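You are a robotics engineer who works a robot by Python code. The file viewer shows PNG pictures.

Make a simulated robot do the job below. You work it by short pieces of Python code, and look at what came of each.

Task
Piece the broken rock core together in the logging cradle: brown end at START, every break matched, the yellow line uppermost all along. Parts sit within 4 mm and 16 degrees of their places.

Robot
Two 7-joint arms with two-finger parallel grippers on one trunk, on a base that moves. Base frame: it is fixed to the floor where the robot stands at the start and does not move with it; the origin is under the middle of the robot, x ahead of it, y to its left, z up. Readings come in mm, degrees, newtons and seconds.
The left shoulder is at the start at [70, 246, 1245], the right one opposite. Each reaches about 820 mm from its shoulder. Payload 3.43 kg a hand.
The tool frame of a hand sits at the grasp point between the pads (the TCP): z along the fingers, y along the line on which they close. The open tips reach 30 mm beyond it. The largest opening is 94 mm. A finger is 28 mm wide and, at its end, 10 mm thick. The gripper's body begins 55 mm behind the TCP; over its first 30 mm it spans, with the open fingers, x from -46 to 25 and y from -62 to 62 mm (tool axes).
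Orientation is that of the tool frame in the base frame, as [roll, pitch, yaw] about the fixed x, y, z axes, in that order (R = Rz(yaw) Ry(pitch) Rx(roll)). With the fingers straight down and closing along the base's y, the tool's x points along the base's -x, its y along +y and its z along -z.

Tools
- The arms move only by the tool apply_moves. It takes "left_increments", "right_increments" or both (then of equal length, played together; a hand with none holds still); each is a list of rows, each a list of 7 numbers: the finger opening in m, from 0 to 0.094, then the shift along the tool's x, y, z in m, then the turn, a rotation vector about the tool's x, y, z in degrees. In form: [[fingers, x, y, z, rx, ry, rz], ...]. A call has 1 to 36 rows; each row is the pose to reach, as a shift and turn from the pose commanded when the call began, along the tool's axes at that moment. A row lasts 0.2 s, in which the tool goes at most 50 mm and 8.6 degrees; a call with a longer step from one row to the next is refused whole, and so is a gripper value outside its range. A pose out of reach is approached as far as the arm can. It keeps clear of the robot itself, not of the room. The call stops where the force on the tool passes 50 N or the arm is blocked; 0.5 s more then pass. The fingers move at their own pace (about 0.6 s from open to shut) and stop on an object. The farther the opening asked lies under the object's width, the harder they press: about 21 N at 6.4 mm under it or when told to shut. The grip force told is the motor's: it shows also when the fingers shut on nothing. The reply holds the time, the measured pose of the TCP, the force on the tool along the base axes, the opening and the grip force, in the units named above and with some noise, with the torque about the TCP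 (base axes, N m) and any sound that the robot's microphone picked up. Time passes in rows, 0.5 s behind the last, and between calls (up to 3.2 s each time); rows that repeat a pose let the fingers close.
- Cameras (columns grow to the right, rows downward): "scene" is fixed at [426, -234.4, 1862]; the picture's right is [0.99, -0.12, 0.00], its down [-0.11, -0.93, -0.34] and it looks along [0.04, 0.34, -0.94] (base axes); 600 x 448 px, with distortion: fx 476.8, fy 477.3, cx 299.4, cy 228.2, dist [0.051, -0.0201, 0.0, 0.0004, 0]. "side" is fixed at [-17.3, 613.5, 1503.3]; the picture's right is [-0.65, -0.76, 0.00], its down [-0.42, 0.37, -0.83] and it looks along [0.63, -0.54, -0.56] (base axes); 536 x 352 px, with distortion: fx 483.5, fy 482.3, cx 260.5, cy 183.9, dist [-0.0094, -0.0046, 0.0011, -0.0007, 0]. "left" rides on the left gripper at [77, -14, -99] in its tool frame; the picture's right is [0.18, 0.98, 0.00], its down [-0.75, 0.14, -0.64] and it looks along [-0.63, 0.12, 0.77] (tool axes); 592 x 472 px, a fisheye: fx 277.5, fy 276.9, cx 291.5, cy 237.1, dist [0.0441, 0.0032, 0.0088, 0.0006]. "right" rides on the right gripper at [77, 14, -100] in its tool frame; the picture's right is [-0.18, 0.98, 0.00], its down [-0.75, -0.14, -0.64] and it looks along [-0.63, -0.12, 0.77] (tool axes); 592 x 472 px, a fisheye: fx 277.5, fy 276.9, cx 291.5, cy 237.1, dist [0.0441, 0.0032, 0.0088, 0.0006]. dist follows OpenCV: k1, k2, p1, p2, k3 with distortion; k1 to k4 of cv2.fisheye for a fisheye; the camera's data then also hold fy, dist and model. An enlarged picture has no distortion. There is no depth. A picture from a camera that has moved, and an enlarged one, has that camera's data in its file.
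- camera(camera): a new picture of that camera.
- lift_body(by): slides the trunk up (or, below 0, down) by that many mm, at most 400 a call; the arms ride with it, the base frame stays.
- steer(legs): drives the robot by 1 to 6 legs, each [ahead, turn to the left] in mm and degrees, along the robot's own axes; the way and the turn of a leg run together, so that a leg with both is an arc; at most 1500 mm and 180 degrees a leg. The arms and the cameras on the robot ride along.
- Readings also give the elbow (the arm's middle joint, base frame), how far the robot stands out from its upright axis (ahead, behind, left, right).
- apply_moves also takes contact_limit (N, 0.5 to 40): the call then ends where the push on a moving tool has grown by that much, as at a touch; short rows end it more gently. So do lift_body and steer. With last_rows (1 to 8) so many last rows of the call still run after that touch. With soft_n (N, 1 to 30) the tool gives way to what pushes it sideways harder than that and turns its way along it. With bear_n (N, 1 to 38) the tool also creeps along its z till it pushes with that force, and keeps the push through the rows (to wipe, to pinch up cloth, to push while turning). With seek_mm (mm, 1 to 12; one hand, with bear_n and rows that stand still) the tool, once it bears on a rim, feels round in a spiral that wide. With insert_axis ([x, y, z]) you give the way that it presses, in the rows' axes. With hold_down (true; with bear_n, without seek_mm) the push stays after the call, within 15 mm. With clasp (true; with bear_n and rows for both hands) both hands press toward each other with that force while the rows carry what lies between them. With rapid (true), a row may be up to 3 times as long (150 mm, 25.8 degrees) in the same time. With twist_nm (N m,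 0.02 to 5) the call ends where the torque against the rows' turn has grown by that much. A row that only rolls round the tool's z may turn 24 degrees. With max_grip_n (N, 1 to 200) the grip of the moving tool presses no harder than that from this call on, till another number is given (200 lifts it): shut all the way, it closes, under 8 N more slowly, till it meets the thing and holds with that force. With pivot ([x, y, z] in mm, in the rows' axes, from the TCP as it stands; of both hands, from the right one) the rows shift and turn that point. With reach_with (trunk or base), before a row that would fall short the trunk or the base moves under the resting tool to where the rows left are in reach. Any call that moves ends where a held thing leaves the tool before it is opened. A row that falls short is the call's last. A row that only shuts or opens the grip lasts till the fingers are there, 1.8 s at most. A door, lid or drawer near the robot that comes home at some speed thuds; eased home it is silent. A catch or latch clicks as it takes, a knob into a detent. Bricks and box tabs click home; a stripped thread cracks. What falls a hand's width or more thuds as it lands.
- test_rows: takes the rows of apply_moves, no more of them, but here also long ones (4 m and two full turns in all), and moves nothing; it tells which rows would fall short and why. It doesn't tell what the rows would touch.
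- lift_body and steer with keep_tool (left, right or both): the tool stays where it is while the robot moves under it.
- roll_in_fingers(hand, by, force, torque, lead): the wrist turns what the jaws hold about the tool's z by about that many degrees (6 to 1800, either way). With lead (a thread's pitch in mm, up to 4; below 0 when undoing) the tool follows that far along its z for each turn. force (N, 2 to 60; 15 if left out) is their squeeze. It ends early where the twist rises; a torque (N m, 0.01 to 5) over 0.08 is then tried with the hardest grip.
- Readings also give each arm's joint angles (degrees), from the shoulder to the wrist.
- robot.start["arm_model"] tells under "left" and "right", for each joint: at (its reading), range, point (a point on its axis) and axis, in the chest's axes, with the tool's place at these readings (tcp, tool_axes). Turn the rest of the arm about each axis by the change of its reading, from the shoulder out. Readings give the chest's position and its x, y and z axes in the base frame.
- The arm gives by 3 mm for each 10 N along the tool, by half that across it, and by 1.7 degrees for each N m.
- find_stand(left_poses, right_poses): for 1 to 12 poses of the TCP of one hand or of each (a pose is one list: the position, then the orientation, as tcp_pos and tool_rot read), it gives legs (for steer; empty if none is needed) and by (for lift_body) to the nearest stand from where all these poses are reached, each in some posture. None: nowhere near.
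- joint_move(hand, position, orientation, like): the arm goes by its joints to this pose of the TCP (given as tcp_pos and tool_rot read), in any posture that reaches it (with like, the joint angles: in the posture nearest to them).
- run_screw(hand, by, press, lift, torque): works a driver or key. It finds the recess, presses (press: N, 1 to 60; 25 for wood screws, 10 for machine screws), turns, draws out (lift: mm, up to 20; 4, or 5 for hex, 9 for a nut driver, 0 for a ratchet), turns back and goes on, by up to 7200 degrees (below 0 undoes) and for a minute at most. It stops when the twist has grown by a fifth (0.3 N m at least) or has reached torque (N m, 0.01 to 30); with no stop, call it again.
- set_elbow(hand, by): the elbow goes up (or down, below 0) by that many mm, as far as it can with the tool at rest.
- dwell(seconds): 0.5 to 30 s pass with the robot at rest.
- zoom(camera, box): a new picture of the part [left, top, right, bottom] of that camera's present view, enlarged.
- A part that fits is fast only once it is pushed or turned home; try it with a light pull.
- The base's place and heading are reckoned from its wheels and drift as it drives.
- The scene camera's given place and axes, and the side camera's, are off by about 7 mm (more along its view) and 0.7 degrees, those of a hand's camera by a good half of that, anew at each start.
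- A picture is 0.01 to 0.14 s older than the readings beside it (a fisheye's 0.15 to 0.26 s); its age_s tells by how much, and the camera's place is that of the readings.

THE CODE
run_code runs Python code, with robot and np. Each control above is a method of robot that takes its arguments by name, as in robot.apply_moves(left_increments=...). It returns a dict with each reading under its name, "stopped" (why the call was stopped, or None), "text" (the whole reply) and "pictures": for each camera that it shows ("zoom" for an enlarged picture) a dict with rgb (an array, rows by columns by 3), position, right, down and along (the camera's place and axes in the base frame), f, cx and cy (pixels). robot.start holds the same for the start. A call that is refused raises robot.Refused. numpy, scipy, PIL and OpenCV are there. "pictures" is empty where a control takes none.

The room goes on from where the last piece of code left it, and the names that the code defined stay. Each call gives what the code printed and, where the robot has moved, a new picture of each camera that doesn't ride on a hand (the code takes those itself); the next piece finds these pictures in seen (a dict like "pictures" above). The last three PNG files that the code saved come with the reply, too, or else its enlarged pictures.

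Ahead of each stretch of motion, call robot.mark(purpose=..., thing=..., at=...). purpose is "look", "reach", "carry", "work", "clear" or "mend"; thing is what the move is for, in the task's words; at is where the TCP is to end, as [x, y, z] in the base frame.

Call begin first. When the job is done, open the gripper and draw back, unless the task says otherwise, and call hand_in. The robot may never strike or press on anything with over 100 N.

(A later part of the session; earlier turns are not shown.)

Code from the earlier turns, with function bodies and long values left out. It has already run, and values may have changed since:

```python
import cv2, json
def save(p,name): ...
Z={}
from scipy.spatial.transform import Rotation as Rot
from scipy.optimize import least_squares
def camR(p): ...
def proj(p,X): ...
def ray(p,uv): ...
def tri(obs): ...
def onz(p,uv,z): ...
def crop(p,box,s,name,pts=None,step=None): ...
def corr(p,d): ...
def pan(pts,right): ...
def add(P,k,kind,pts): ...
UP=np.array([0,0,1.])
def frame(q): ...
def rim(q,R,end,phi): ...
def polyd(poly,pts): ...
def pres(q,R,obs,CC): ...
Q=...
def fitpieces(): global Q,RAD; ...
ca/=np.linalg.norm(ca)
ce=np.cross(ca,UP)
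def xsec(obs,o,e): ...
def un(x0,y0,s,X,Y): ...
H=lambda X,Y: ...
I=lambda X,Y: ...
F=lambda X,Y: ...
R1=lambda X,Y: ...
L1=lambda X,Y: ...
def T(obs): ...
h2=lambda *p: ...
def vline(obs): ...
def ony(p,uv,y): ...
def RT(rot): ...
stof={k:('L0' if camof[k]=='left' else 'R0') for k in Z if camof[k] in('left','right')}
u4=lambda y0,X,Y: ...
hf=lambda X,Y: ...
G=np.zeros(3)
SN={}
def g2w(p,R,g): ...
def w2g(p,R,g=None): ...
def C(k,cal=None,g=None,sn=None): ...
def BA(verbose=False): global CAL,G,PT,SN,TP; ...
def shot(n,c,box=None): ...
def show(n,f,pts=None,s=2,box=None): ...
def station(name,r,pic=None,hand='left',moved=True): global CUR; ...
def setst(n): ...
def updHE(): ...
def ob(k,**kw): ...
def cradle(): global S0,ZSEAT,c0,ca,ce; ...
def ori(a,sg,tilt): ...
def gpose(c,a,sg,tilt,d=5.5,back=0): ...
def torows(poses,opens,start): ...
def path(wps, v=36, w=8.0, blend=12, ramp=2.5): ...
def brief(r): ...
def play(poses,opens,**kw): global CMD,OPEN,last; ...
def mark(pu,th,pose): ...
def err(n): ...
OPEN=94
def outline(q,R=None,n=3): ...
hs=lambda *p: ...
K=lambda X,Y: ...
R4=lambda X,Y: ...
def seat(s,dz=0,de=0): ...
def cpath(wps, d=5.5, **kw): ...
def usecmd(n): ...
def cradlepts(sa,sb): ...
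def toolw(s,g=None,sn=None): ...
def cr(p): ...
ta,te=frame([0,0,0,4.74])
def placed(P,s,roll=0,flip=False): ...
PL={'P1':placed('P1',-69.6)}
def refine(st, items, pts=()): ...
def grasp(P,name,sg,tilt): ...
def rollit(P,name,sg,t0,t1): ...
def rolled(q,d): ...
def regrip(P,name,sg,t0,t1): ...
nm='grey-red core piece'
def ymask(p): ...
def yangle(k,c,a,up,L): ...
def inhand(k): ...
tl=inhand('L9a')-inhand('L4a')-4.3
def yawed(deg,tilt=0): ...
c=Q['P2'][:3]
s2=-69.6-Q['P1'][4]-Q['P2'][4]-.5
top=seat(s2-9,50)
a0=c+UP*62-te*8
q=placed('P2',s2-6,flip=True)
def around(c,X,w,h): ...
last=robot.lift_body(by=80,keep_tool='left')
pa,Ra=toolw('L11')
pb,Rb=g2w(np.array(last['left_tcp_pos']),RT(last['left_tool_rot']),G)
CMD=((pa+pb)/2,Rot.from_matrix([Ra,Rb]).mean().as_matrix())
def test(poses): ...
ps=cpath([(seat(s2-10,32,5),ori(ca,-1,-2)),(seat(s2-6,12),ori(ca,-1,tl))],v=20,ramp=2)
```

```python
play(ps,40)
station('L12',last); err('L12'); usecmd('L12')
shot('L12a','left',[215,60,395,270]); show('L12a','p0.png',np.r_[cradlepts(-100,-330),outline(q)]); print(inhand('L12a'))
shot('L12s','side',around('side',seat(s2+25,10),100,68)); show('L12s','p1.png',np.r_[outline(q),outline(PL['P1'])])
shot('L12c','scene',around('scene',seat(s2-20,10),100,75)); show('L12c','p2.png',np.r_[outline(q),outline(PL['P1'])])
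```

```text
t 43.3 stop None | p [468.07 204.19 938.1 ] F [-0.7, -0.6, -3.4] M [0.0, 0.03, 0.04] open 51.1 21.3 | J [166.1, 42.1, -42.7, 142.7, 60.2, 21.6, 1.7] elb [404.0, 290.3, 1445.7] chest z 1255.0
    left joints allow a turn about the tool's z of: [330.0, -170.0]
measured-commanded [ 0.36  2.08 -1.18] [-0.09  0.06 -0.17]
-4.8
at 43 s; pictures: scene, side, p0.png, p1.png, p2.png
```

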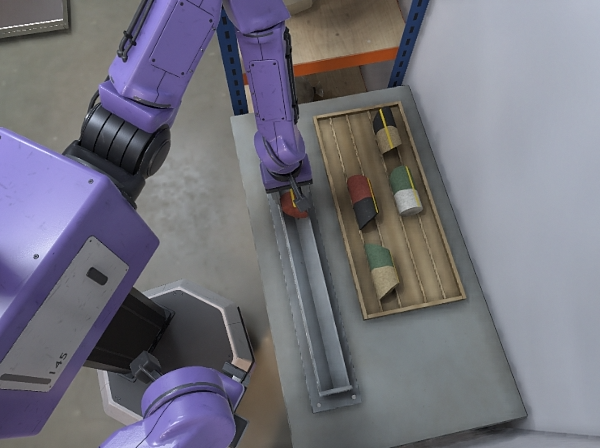

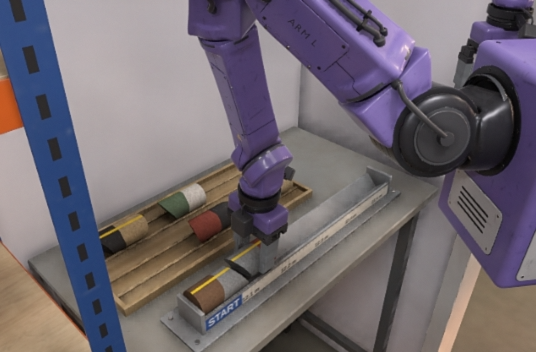

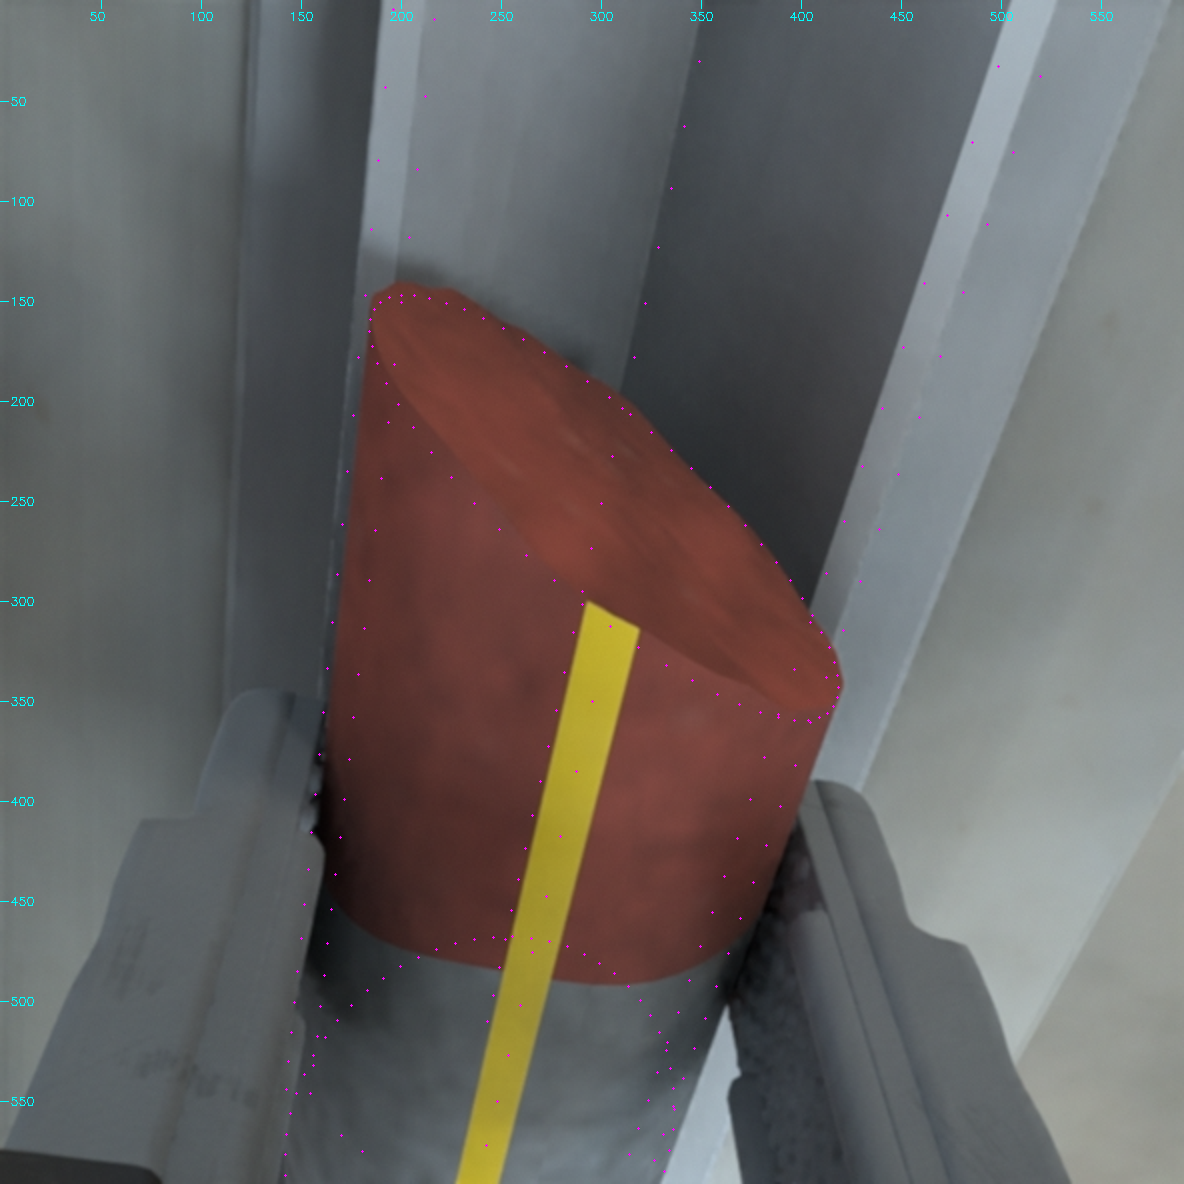

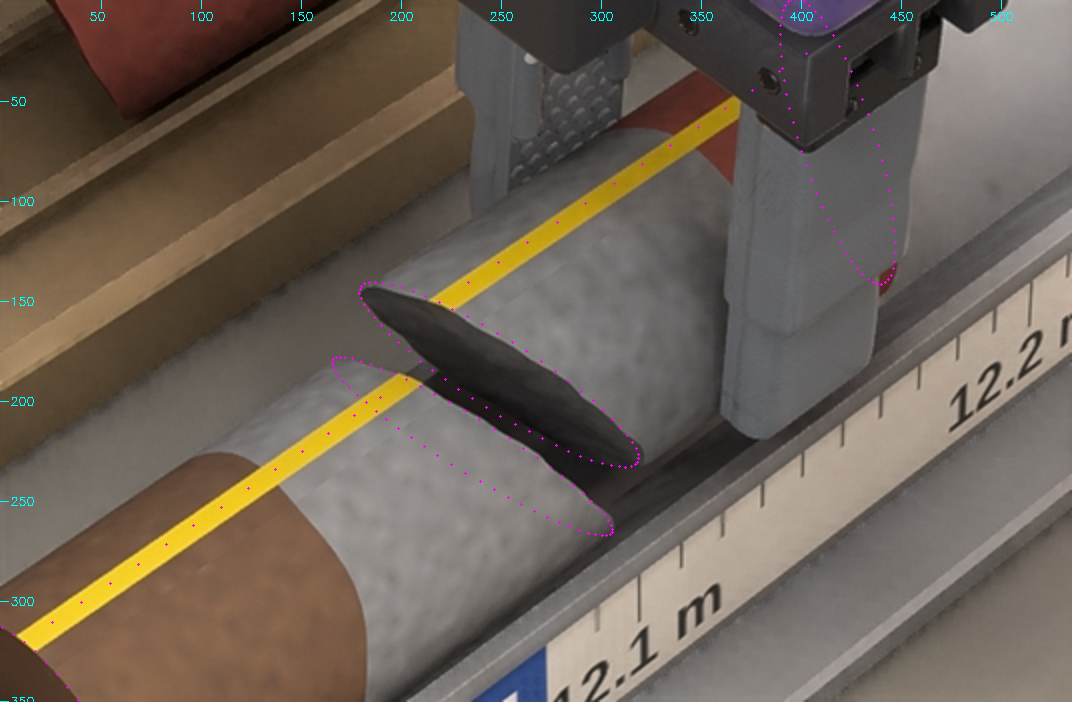

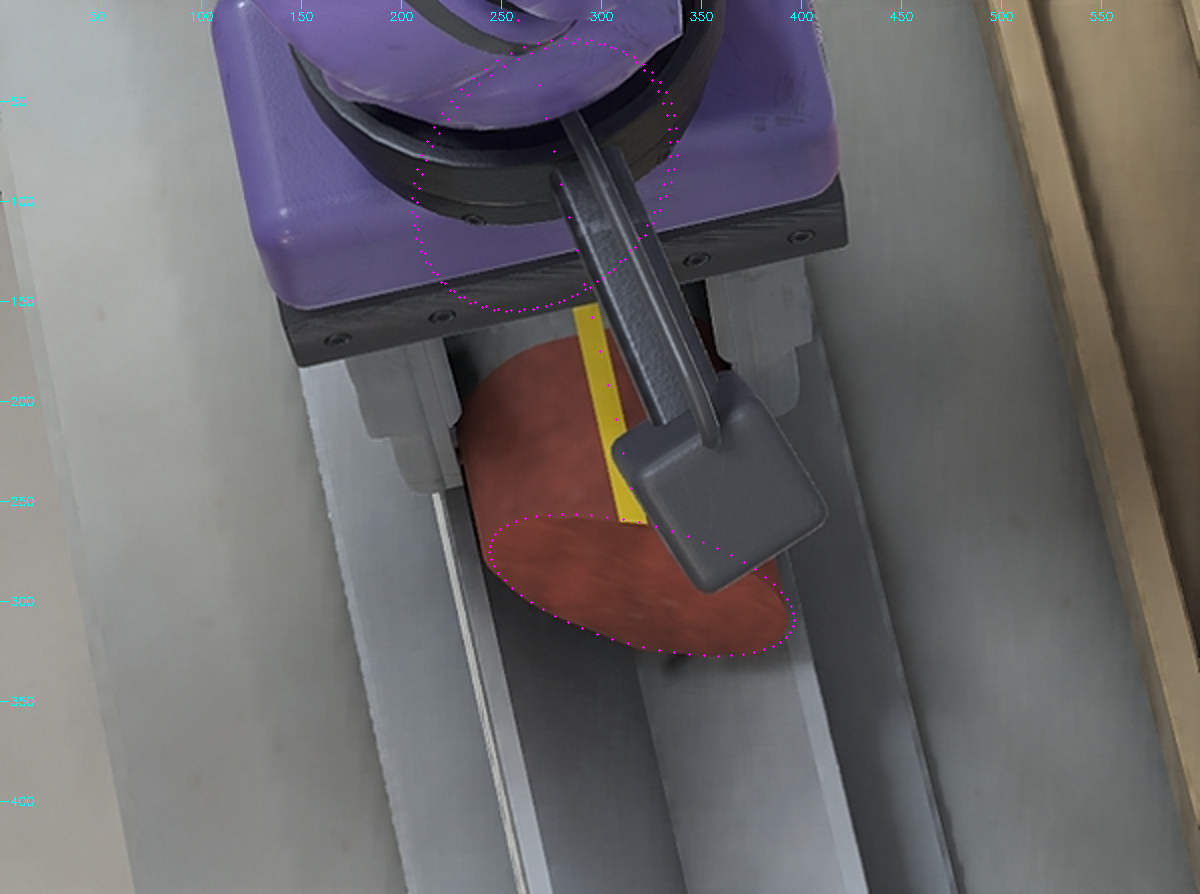

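```python
def fitq(q,obs,sig=(3,3,2,5)):
    obs=[(k,kind,np.array(p,float)) for k,kind,p in obs]; CC={k:C(k) for k,_,_ in obs}
    def mk(x):
        w=rolled(q,x[3]); w[:3]=q[:3]+ce*x[0]+ca*x[1]+UP*x[2]; return w
    s=least_squares(lambda x:np.r_[pres(mk(x),RAD,obs,CC),x/np.array(sig)],np.zeros(4),loss='soft_l1')
    print('offset e,a,z,roll',s.x,'rms',np.sqrt(np.mean(s.fun**2))); return s.x,mk(s.x)
x,_=fitq(q,[('L12s','yA',hs((438,305))),('L12s','A',hs((363,291),(400,340),(510,352),(600,412),(640,460),(600,462))),('L12s','sil',hs((400,268),(470,220),(660,98),(660,450),(720,410))),
('L12c','yB',hs((632,522))),('L12c','sil',hs((460,450),(483,555),(779,555))),('L12c','B',hs((488,568),(540,612),(640,650),(730,656),(785,636)))])
pt,Rt=refine('L12',[],[('L12a',29.9,890.2,hs((381,10),(358,270))),('L12a',26.05,889.9,hs((421,10),(396,275))),('L12a',.3,863.9,hs((698,10),(622,385))),('L12a',-25.55,889.9,hs((1008,10),(808,610))),('L12a',-29.5,890.2,hs((1055,10),(825,690)))])
print(cr(pt+Rt[:,2]*24.5),cr(q[:3]))
```

```text
offset e,a,z,roll [-0.96  0.24 -0.39 -0.01] rms 0.8537124053309676
tool correction [-0.6  -0.05 -1.05  0.02  0.02 -0.23] rms 0.921903612396035
[  -0.34 -164.63  912.45] [   0.27 -164.63  913.5 ]
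at 43 s; pictures: none, as the robot has not moved
```

```python
def home(name,s,sg,tl,dz=.3,lim=4,g0=-3.0):
    global CMD
    mark('carry',name,gpose(seat(s),ca,sg,tl))
    ps=cpath([(seat(s+g0,dz),ori(ca,sg,tl))],v=8)
    if not(test(ps) and play(ps,40)): return
    mark('work',name,gpose(seat(s),ca,sg,tl))
    gs=np.arange(g0+.5,3.1,.5); ps=[gpose(seat(s+g,dz),ca,sg,tl) for g in gs]
    if not play(ps,40,contact_limit=lim):
        import re
        i=int(re.search(r'row (\d+)',last['stopped']).group(1)); g=max(gs[i-1]-1.4,g0); print('touch at',g); CMD=gpose(seat(s+g,dz),ca,sg,tl)
CMD=(CMD[0]-.8*ce+.2*ca-.7*UP,Rt)
home(nm,s2,-1,tl)
sN=cr(CMD[0])[1]; q=placed('P2',sN,flip=True); print(sN)
shot('L13s','side',around('side',seat(s2+25,10),100,68)); show('L13s','p0.png'); show('L13s','p1.png',np.r_[outline(q),outline(PL['P1'])])
shot('L13c','scene',around('scene',seat(s2-20,10),100,75)); show('L13c','p2.png',np.r_[outline(q),outline(PL['P1'])])
```

```text
4 rows: every row is in reach
t 44.4 stop None | p [466.95 206.38 925.5 ] F [0.9, 1.4, -4.2] M [0.0, 0.04, 0.02] open 51.1 21.3 | J [161.6, 42.0, -41.3, 141.5, 53.3, 19.4, 10.2] elb [419.8, 278.2, 1440.1] chest z 1254.8
    left joints allow a turn about the tool's z of: [330.0, -170.0]
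t 47.2 stop None | p [468.8 211.6 926.5] F [0.6, -0.9, -3.7] M [-0.01, 0.02, 0.0] open 51.1 21.3 | J [160.6, 40.6, -42.0, 141.3, 51.3, 17.0, 13.5] elb [420.1, 275.4, 1441.1] chest z 1255.3
    left joints allow a turn about the tool's z of: [330.0, -170.0]
-155.63460500611149
at 47 s; pictures: scene, side, p0.png, p1.png, p2.png
```

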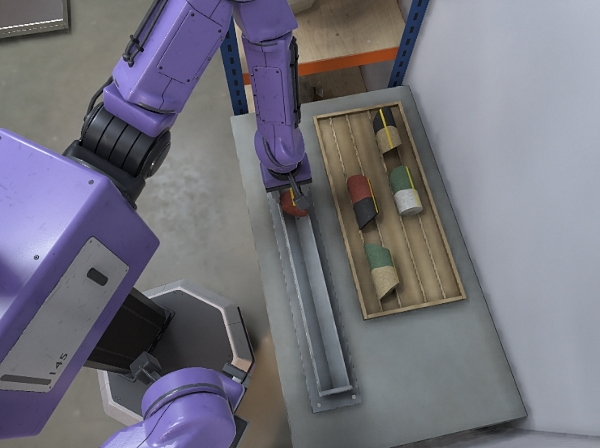

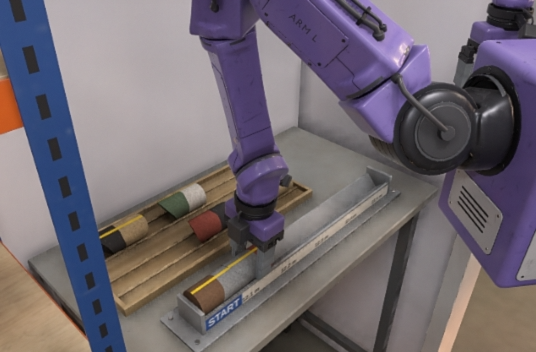

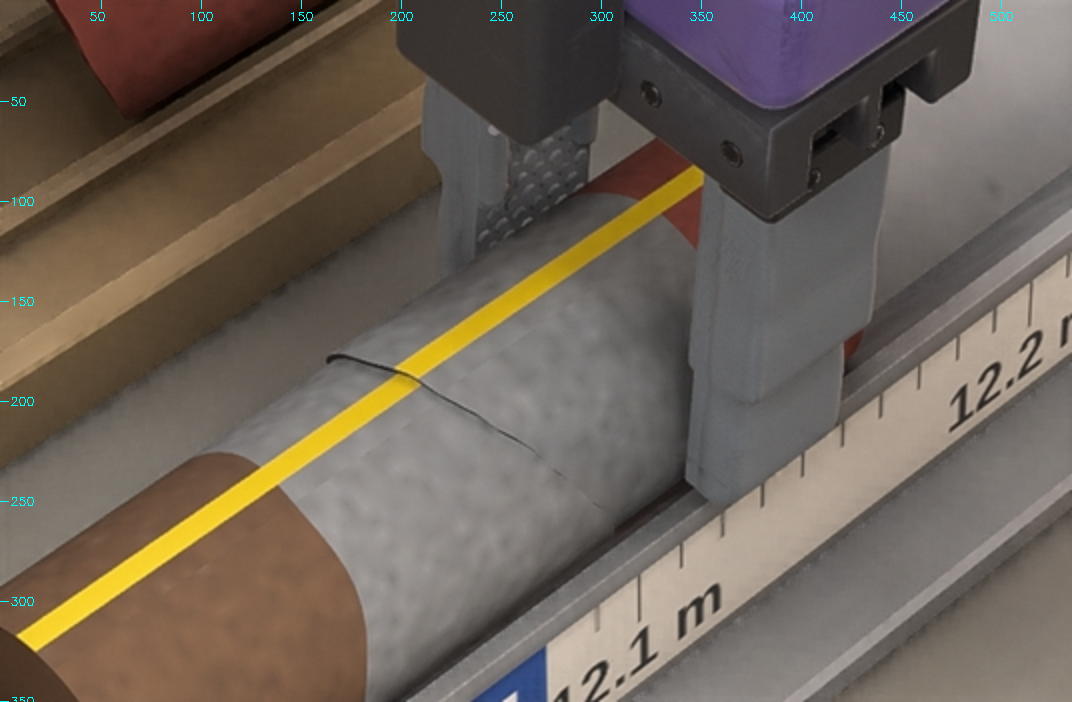

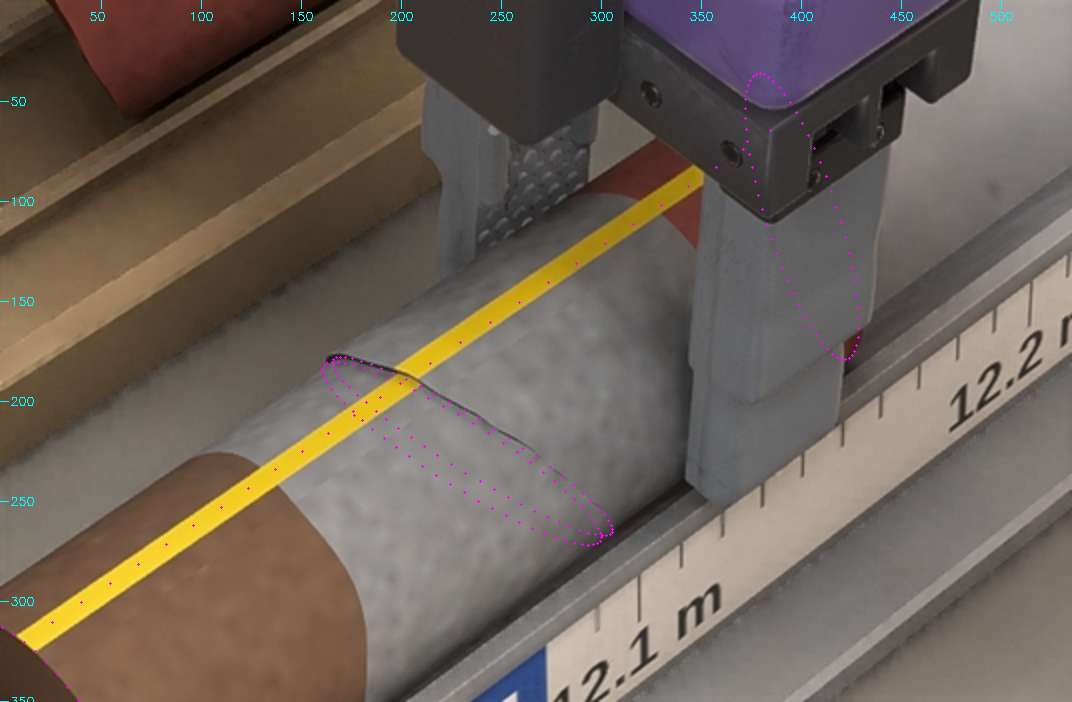

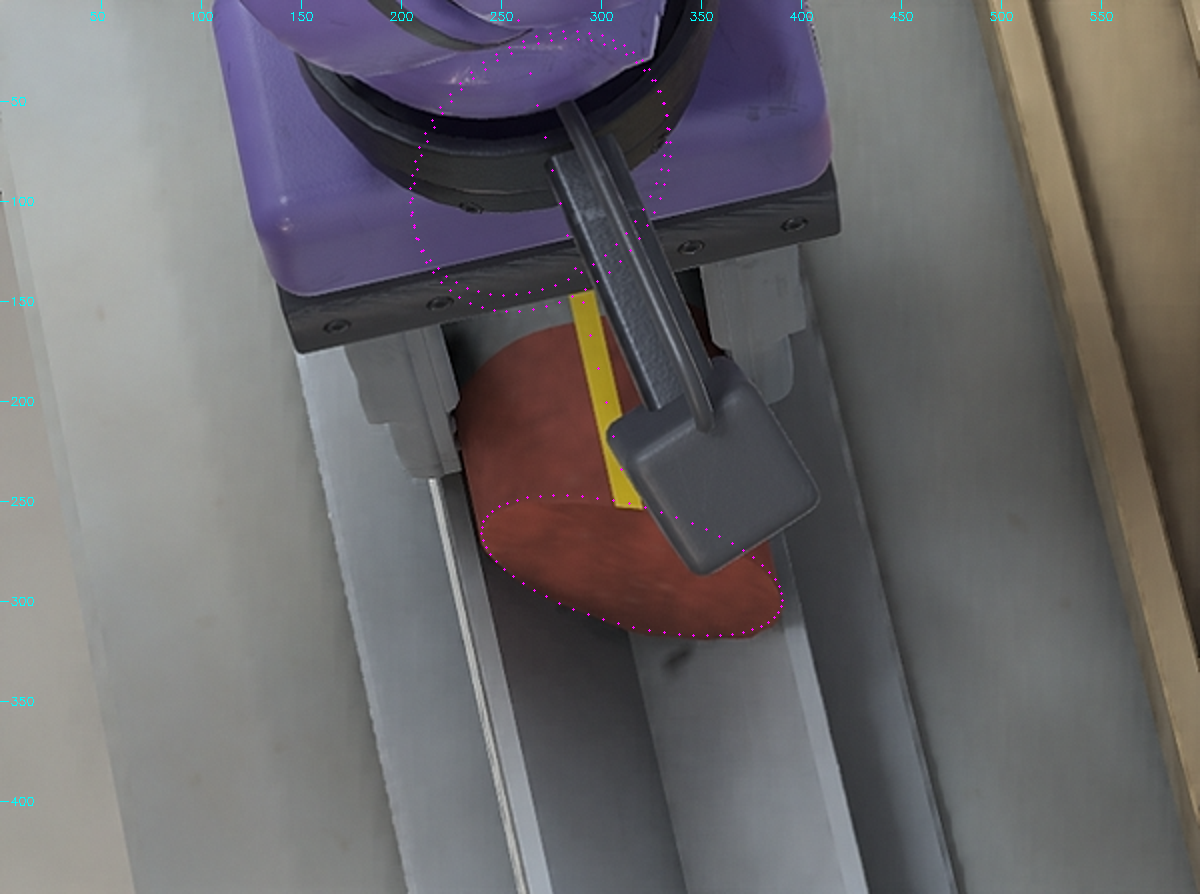

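```python
def shift(k1,k2,box):
    a=cv2.cvtColor(np.asarray(Z[k1]['rgb']).astype(np.uint8),cv2.COLOR_RGB2GRAY).astype(np.float32); b=cv2.cvtColor(np.asarray(Z[k2]['rgb']).astype(np.uint8),cv2.COLOR_RGB2GRAY).astype(np.float32)
    W=np.array([[1,0,box[0]],[0,1,box[1]]],np.float32); cc,W=cv2.findTransformECC(a[box[1]:box[3],box[0]:box[2]],b,W,cv2.MOTION_TRANSLATION,(3,100,1e-5),None,3); return W[:,2]-box[:2],round(cc,3)
print('P1 moved px',shift('L12s','L13s',[100,230,200,320]))
dn=(CMD[0]-UP*1.4,CMD[1])
mark('carry',nm,dn)
play([dn]*3,40)
shot('L14s','side',around('side',seat(s2+25,10),100,68)); show('L14s','p0.png')
print('P1 moved px',shift('L12s','L14s',[100,230,200,320]),'hand',shift('L13s','L14s',[310,20,470,110]))
shot('L14c','scene',around('scene',seat(s2-20,10),100,75)); show('L14c','p2.png',outline(placed('P2',-158.1,flip=True)))
```

```text
P1 moved px (array([-0.06,  0.07]), 0.999)
t 47.9 stop None | p [467.12 209.88 926.  ] F [1.8, -1.3, -1.0] M [-0.01, 0.04, 0.03] open 51.1 20.9 | J [160.6, 40.9, -42.0, 141.3, 50.9, 17.3, 13.6] elb [418.3, 279.4, 1442.2] chest z 1255.3
    left_mean force: [1.0, -1.73, -1.62]
    right_mean force: [-0.01, -0.32, 0.41]
    left joints allow a turn about the tool's z of: [330.0, -170.0]
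P1 moved px (array([-0.05,  0.13]), 0.999) hand (array([1.72, 1.71]), 0.997)
at 48 s; pictures: scene, side, p0.png, p2.png
```

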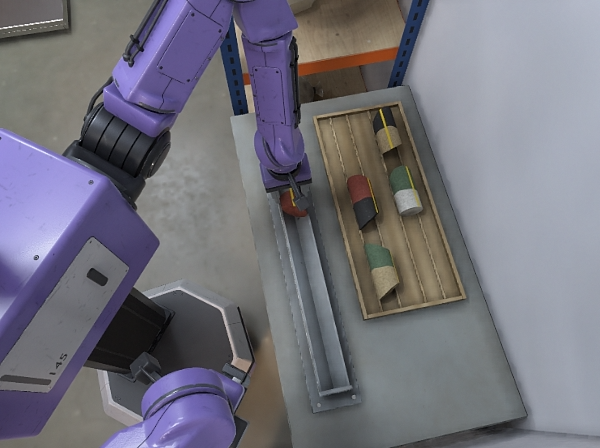

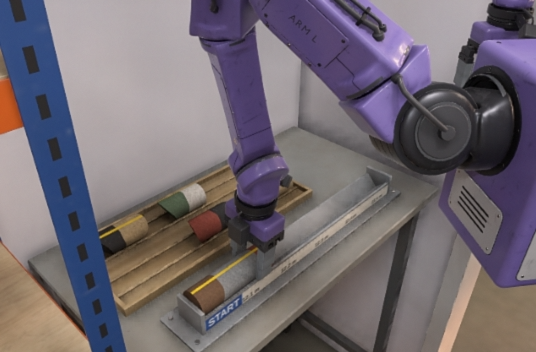

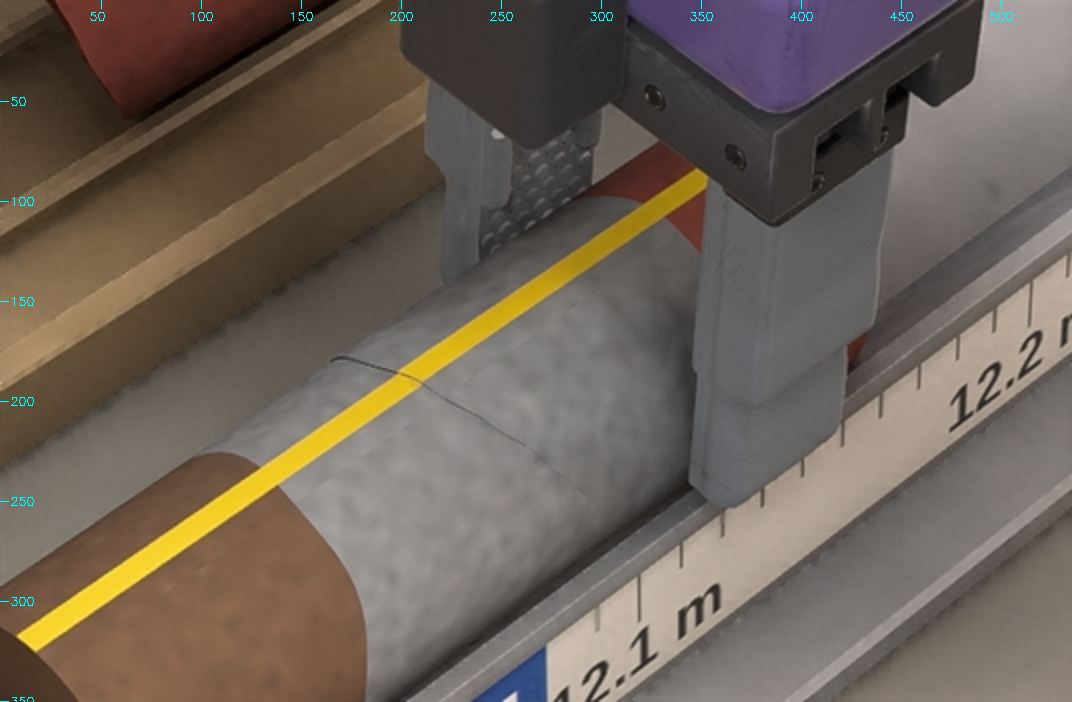

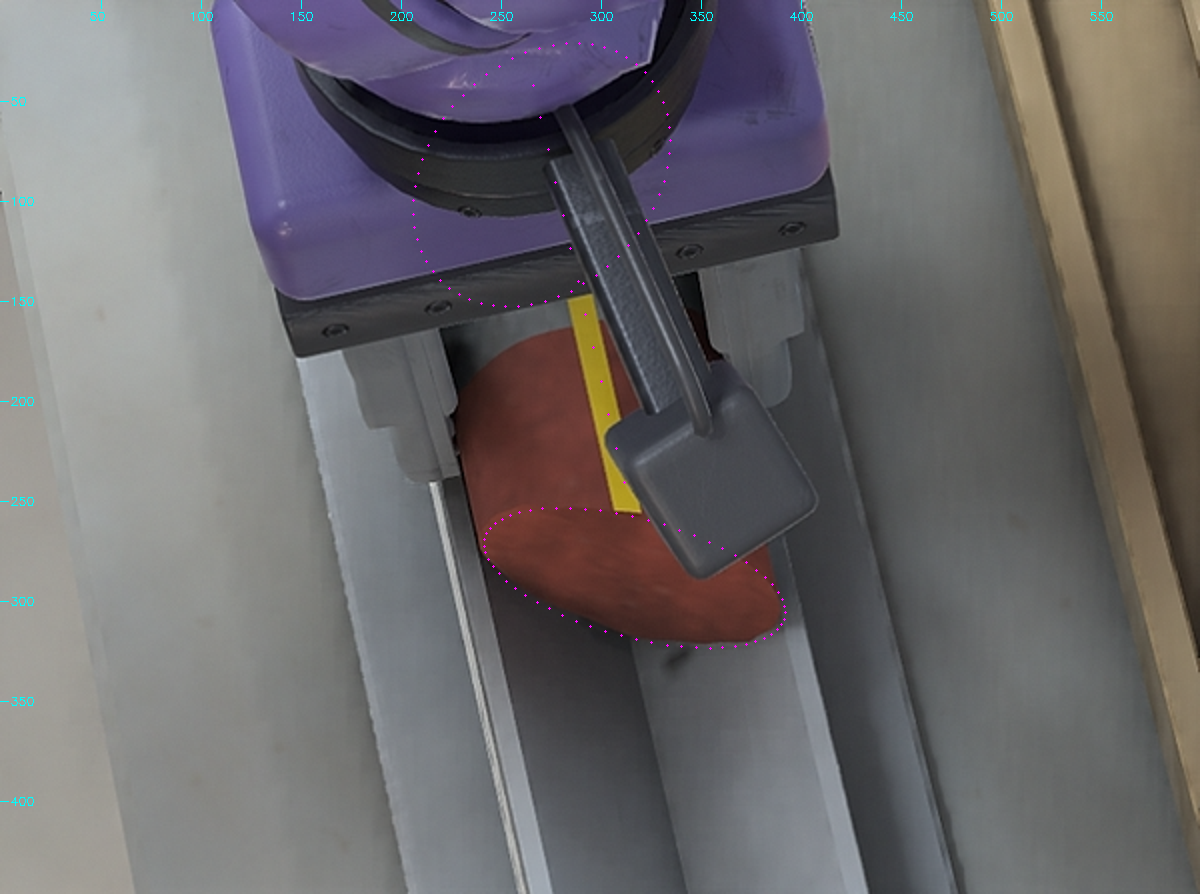

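```python
mark('clear',nm,CMD)
play([CMD],64)
cc=seat(-157,.7,-.3); CMD=gpose(cc,ca,-1,tl); PL['P2']=placed('P2',-157.6,flip=True)
nm='red-black core piece'; c=Q['P3'][:3]
ps=path([CMD,gpose(cc,ca,-1,1,back=22),gpose(cc,ca,-1,8,back=62),gpose(c-te*12,ta,-1,20,back=85),gpose(c,ta,-1,22,back=42)],v=40,blend=18)
if test(ps):
    mark('reach',nm,gpose(c,ta,-1,22)); play(ps,60)
    station('L15',last); err('L15'); usecmd('L15')
    shot('L15a','left',[220,80,380,250]); show('L15a','p0.png',outline(Q['P3']))
    shot('L15s','side',around('side',seat(s2+25,10),100,68)); show('L15s','p1.png',outline(PL['P2']))
```

```text
t 48.7 stop None | p [466.79 212.98 924.7 ] F [-1.0, -0.2, -0.1] M [0.01, -0.01, -0.02] open 63.9 0.2 | J [160.6, 41.3, -42.3, 141.2, 50.4, 17.4, 13.6] elb [418.9, 278.3, 1439.5] chest z 1255.3
    left_mean force: [0.66, -0.76, -0.64]
    right_mean force: [0.0, -0.08, -0.02]
    left joints allow a turn about the tool's z of: [330.0, -170.0]
10 rows: every row is in reach
t 51.2 stop None | p [655.05 184.3  943.  ] F [-0.4, 0.1, 0.2] M [-0.02, -0.01, -0.05] open 59.9 0.2 | J [112.6, 12.9, -38.2, 80.6, 57.1, -77.6, 92.5] elb [498.1, 77.2, 1340.9] chest z 1255.2
    left joints allow a turn about the tool's z of: [320.0, -80.0]
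measured-commanded [ 1.67  1.94 -2.16] [-0.02  0.2   0.11]
at 51 s; pictures: scene, side, p0.png, p1.png
```

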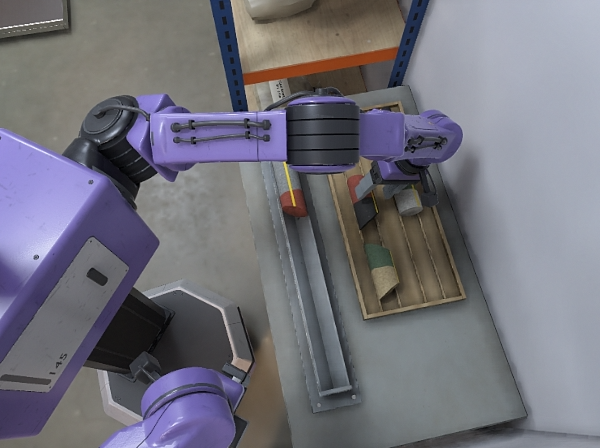

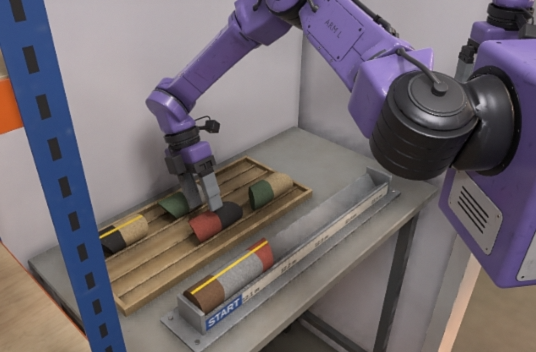

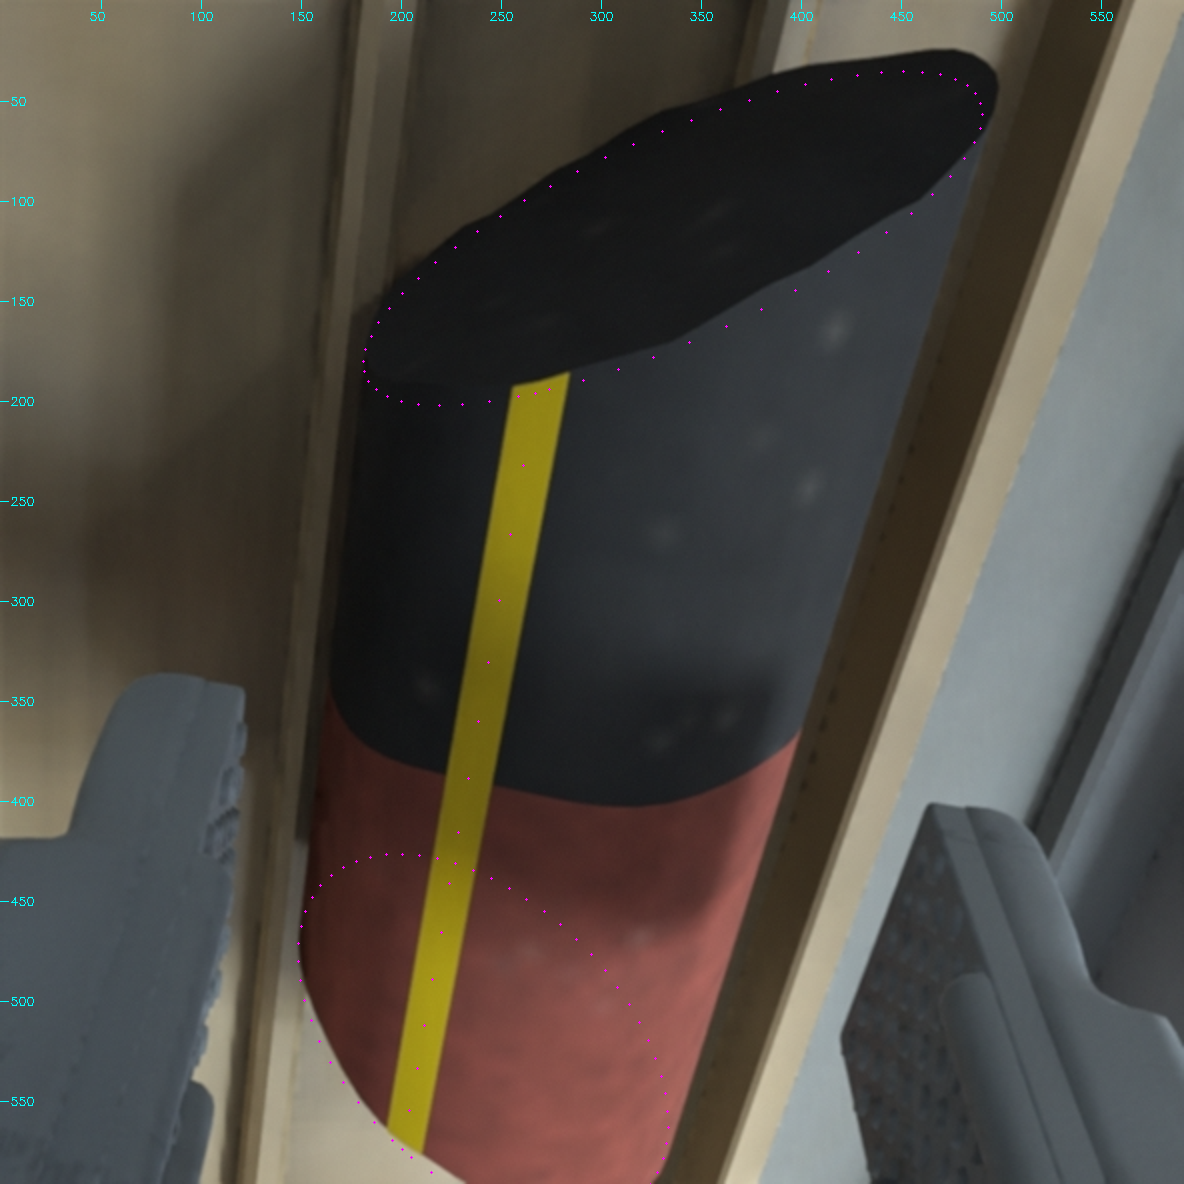

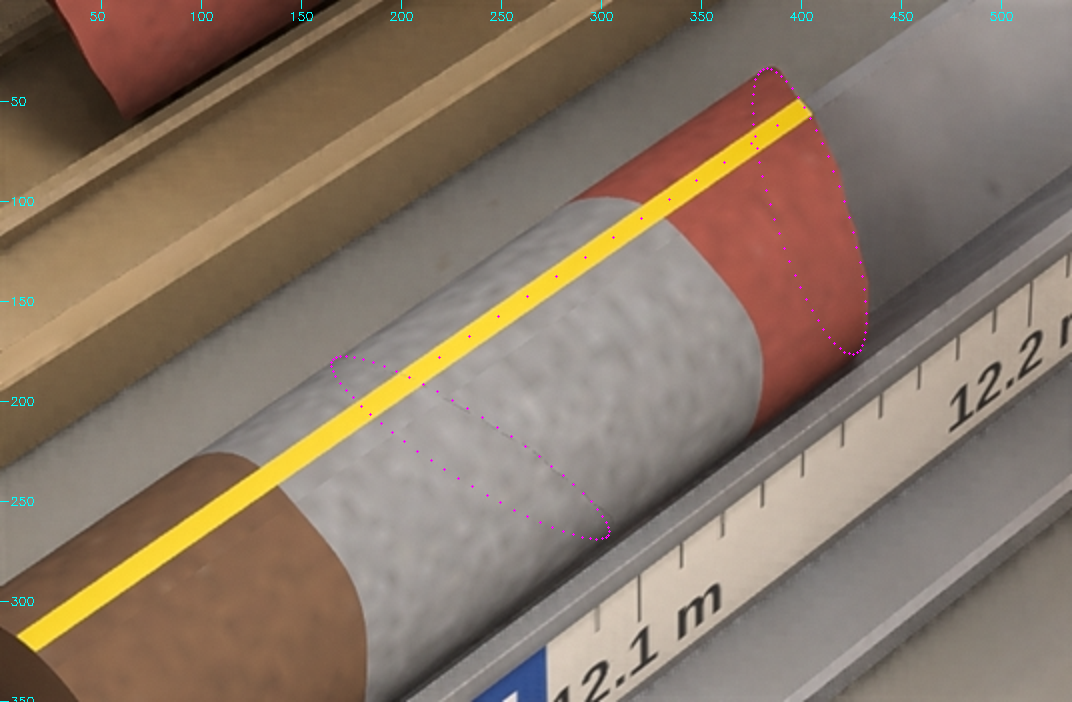

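```python
o=[('L15a','B',hs((440,235),(560,168),(670,108),(780,73),(880,57),(950,49),(998,85),(920,197),(810,266),(670,343),(420,381))),
('L15a','sil',hs((982,150),(801,730),(662,1160),(329,690),(300,940))),('L15a','yB',hs((541,380))),('L15a','yA',hs((404,1141)))]
CMD=refine('L15',[(Q['P3'],o)])
if np.abs(SN['L15'][:3]).max()<1.8 and grasp('P3',nm,-1,22) and rollit('P3',nm,-1,22,-2):
    Q['P3']=rolled(Q['P3'],-24)
    if regrip('P3',nm,-1,-2,22): print('held')
station('L16',last); err('L16'); usecmd('L16')
shot('L16a','left',[215,60,395,270]); show('L16a','p0.png',outline(Q['P3'])); print(inhand('L16a'))
```

```text
tool correction [-0.17  1.62 -0.71  0.21  0.    0.04] rms 0.6418671008268749
t 53.6 stop None | p [638.67 181.06 904.3 ] F [-1.2, -0.8, 0.5] M [0.03, 0.07, -0.02] open 50.7 21.0 | J [108.3, 12.5, -36.4, 81.8, 58.9, -72.5, 88.9] elb [501.4, 72.3, 1319.9] chest z 1255.3
    left_mean force: [-0.3, -0.26, 0.1]
    right_mean force: [0.32, -0.36, 0.14]
    left joints allow a turn about the tool's z of: [320.0, -80.0]
t 55.6 stop None | p [630.37 180.98 907.4 ] F [1.3, 0.1, -4.7] M [-0.08, -0.03, 0.01] open 50.7 20.9 | J [120.6, 8.2, -34.3, 106.2, 68.3, -33.9, 55.7] elb [483.1, 60.9, 1378.0] chest z 1254.6
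    left joints allow a turn about the tool's z of: [330.0, -120.0]
t 58.1 stop None | p [638.56 182.15 904.5 ] F [-0.7, 0.2, 1.1] M [-0.04, 0.03, -0.01] open 50.9 21.1 | J [108.5, 12.9, -36.2, 81.8, 58.5, -72.4, 89.0] elb [498.5, 74.4, 1321.3] chest z 1254.3
    left_mean force: [-0.27, 0.12, 0.45]
    right_mean force: [0.06, 0.06, -0.14]
    left joints allow a turn about the tool's z of: [320.0, -80.0]
held
measured-commanded [ 1.52  1.57 -1.21] [-0.26  0.31  0.1 ]
3.9
at 58 s; pictures: scene, side, p0.png
```

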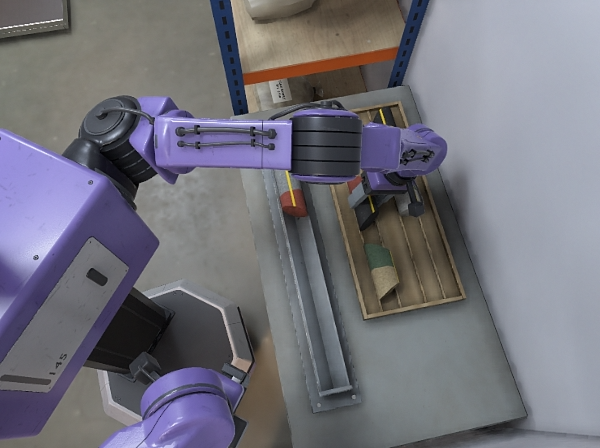

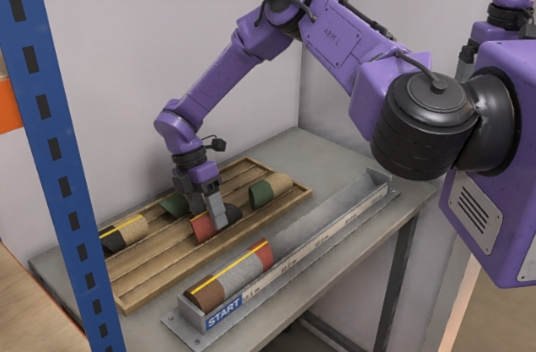

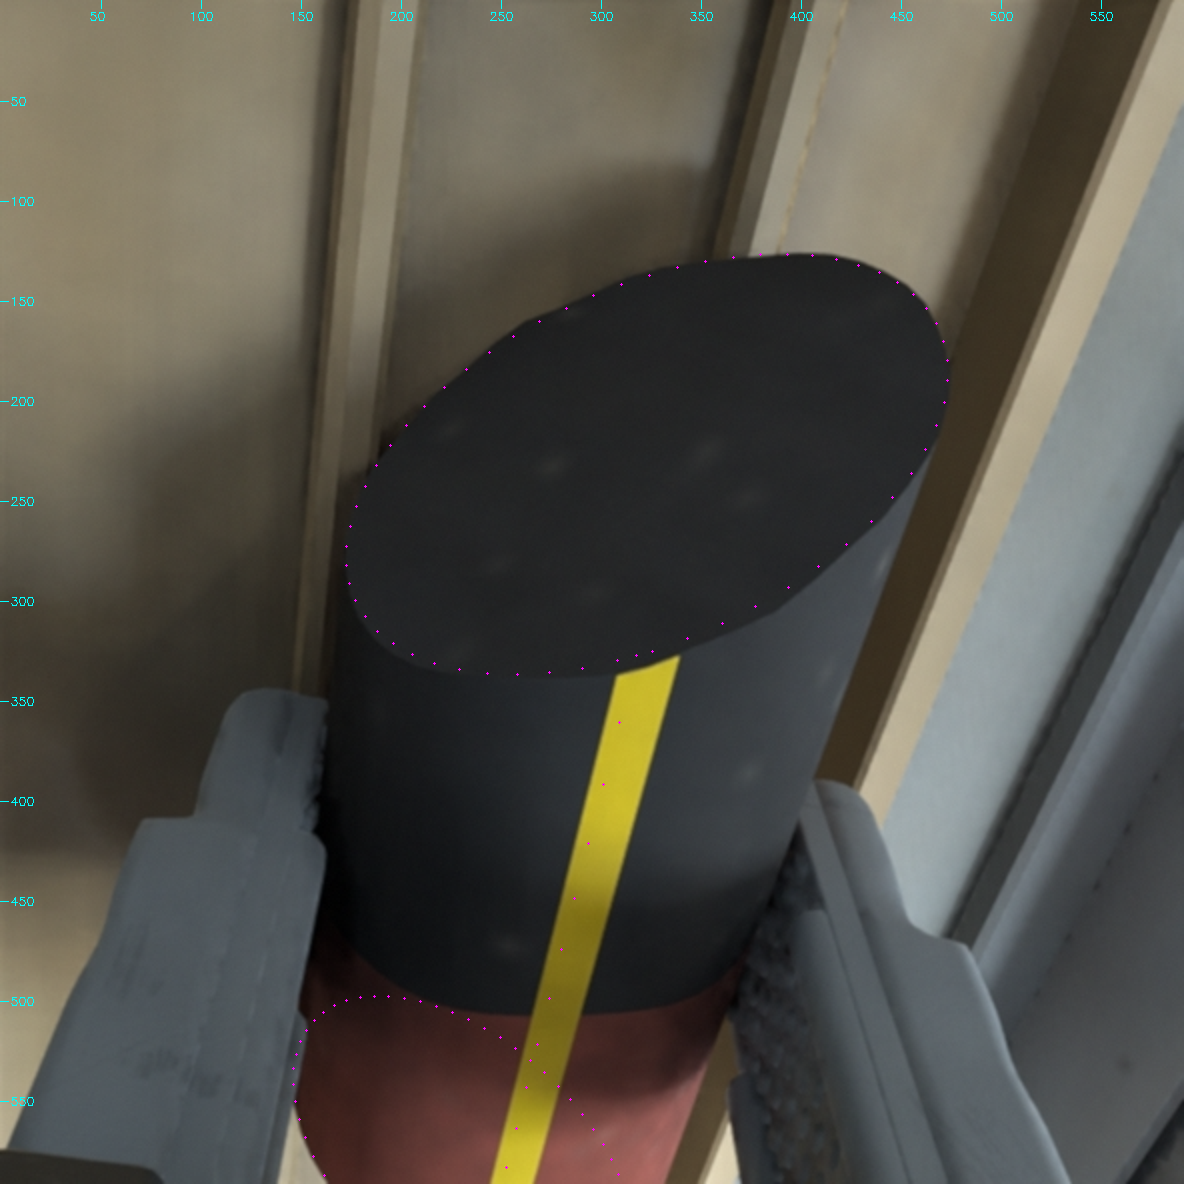

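```python
def lookplace(n,P,s,gap,dz,prev,flip=False):
    global q
    station(n,last); err(n); usecmd(n)
    q=placed(P,s-gap,flip=flip); q[2]+=dz
    shot(n+'a','left',[215,60,395,270]); show(n+'a','p0.png',np.r_[cradlepts(s+150,s-150),outline(q)]); print('in hand',inhand(n+'a'))
    shot(n+'s','side',around('side',seat(s+25,10),90,61)); show(n+'s','p1.png',np.r_[outline(q),outline(PL[prev])])
    shot(n+'c','scene',around('scene',seat(s-10,10),100,75)); show(n+'c','p2.png',np.r_[outline(q),outline(PL[prev])])
tl=3.9; s3=-157.8-Q['P2'][4]-Q['P3'][4]; c=Q['P3'][:3]
ps=cpath([(c+UP*32,ori(ta,-1,20)),(c+UP*62-te*32-ta*14,ori(ta,-1,16)),(seat(s3-13,46,6),ori(ca,-1,6)),(seat(s3-6,12),ori(ca,-1,tl))],v=30)
if test(ps):
    mark('carry',nm,gpose(seat(s3),ca,-1,tl)); play(ps,40); lookplace('L17','P3',s3,6,12,'P2')
```

```text
11 rows: every row is in reach
t 60.9 stop None | p [481.13 115.8  936.  ] F [0.5, 0.3, -4.3] M [0.0, -0.02, -0.03] open 50.5 20.6 | J [135.5, -3.1, -23.2, 135.3, 76.9, -24.4, 48.6] elb [415.9, 31.3, 1440.6] chest z 1255.6
    left joints allow a turn about the tool's z of: [350.0, -120.0]
measured-commanded [ 2.6   0.76 -0.07] [-0.11  0.14  0.03]
in hand 0.3
at 61 s; pictures: scene, side, p0.png, p1.png, p2.png
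```

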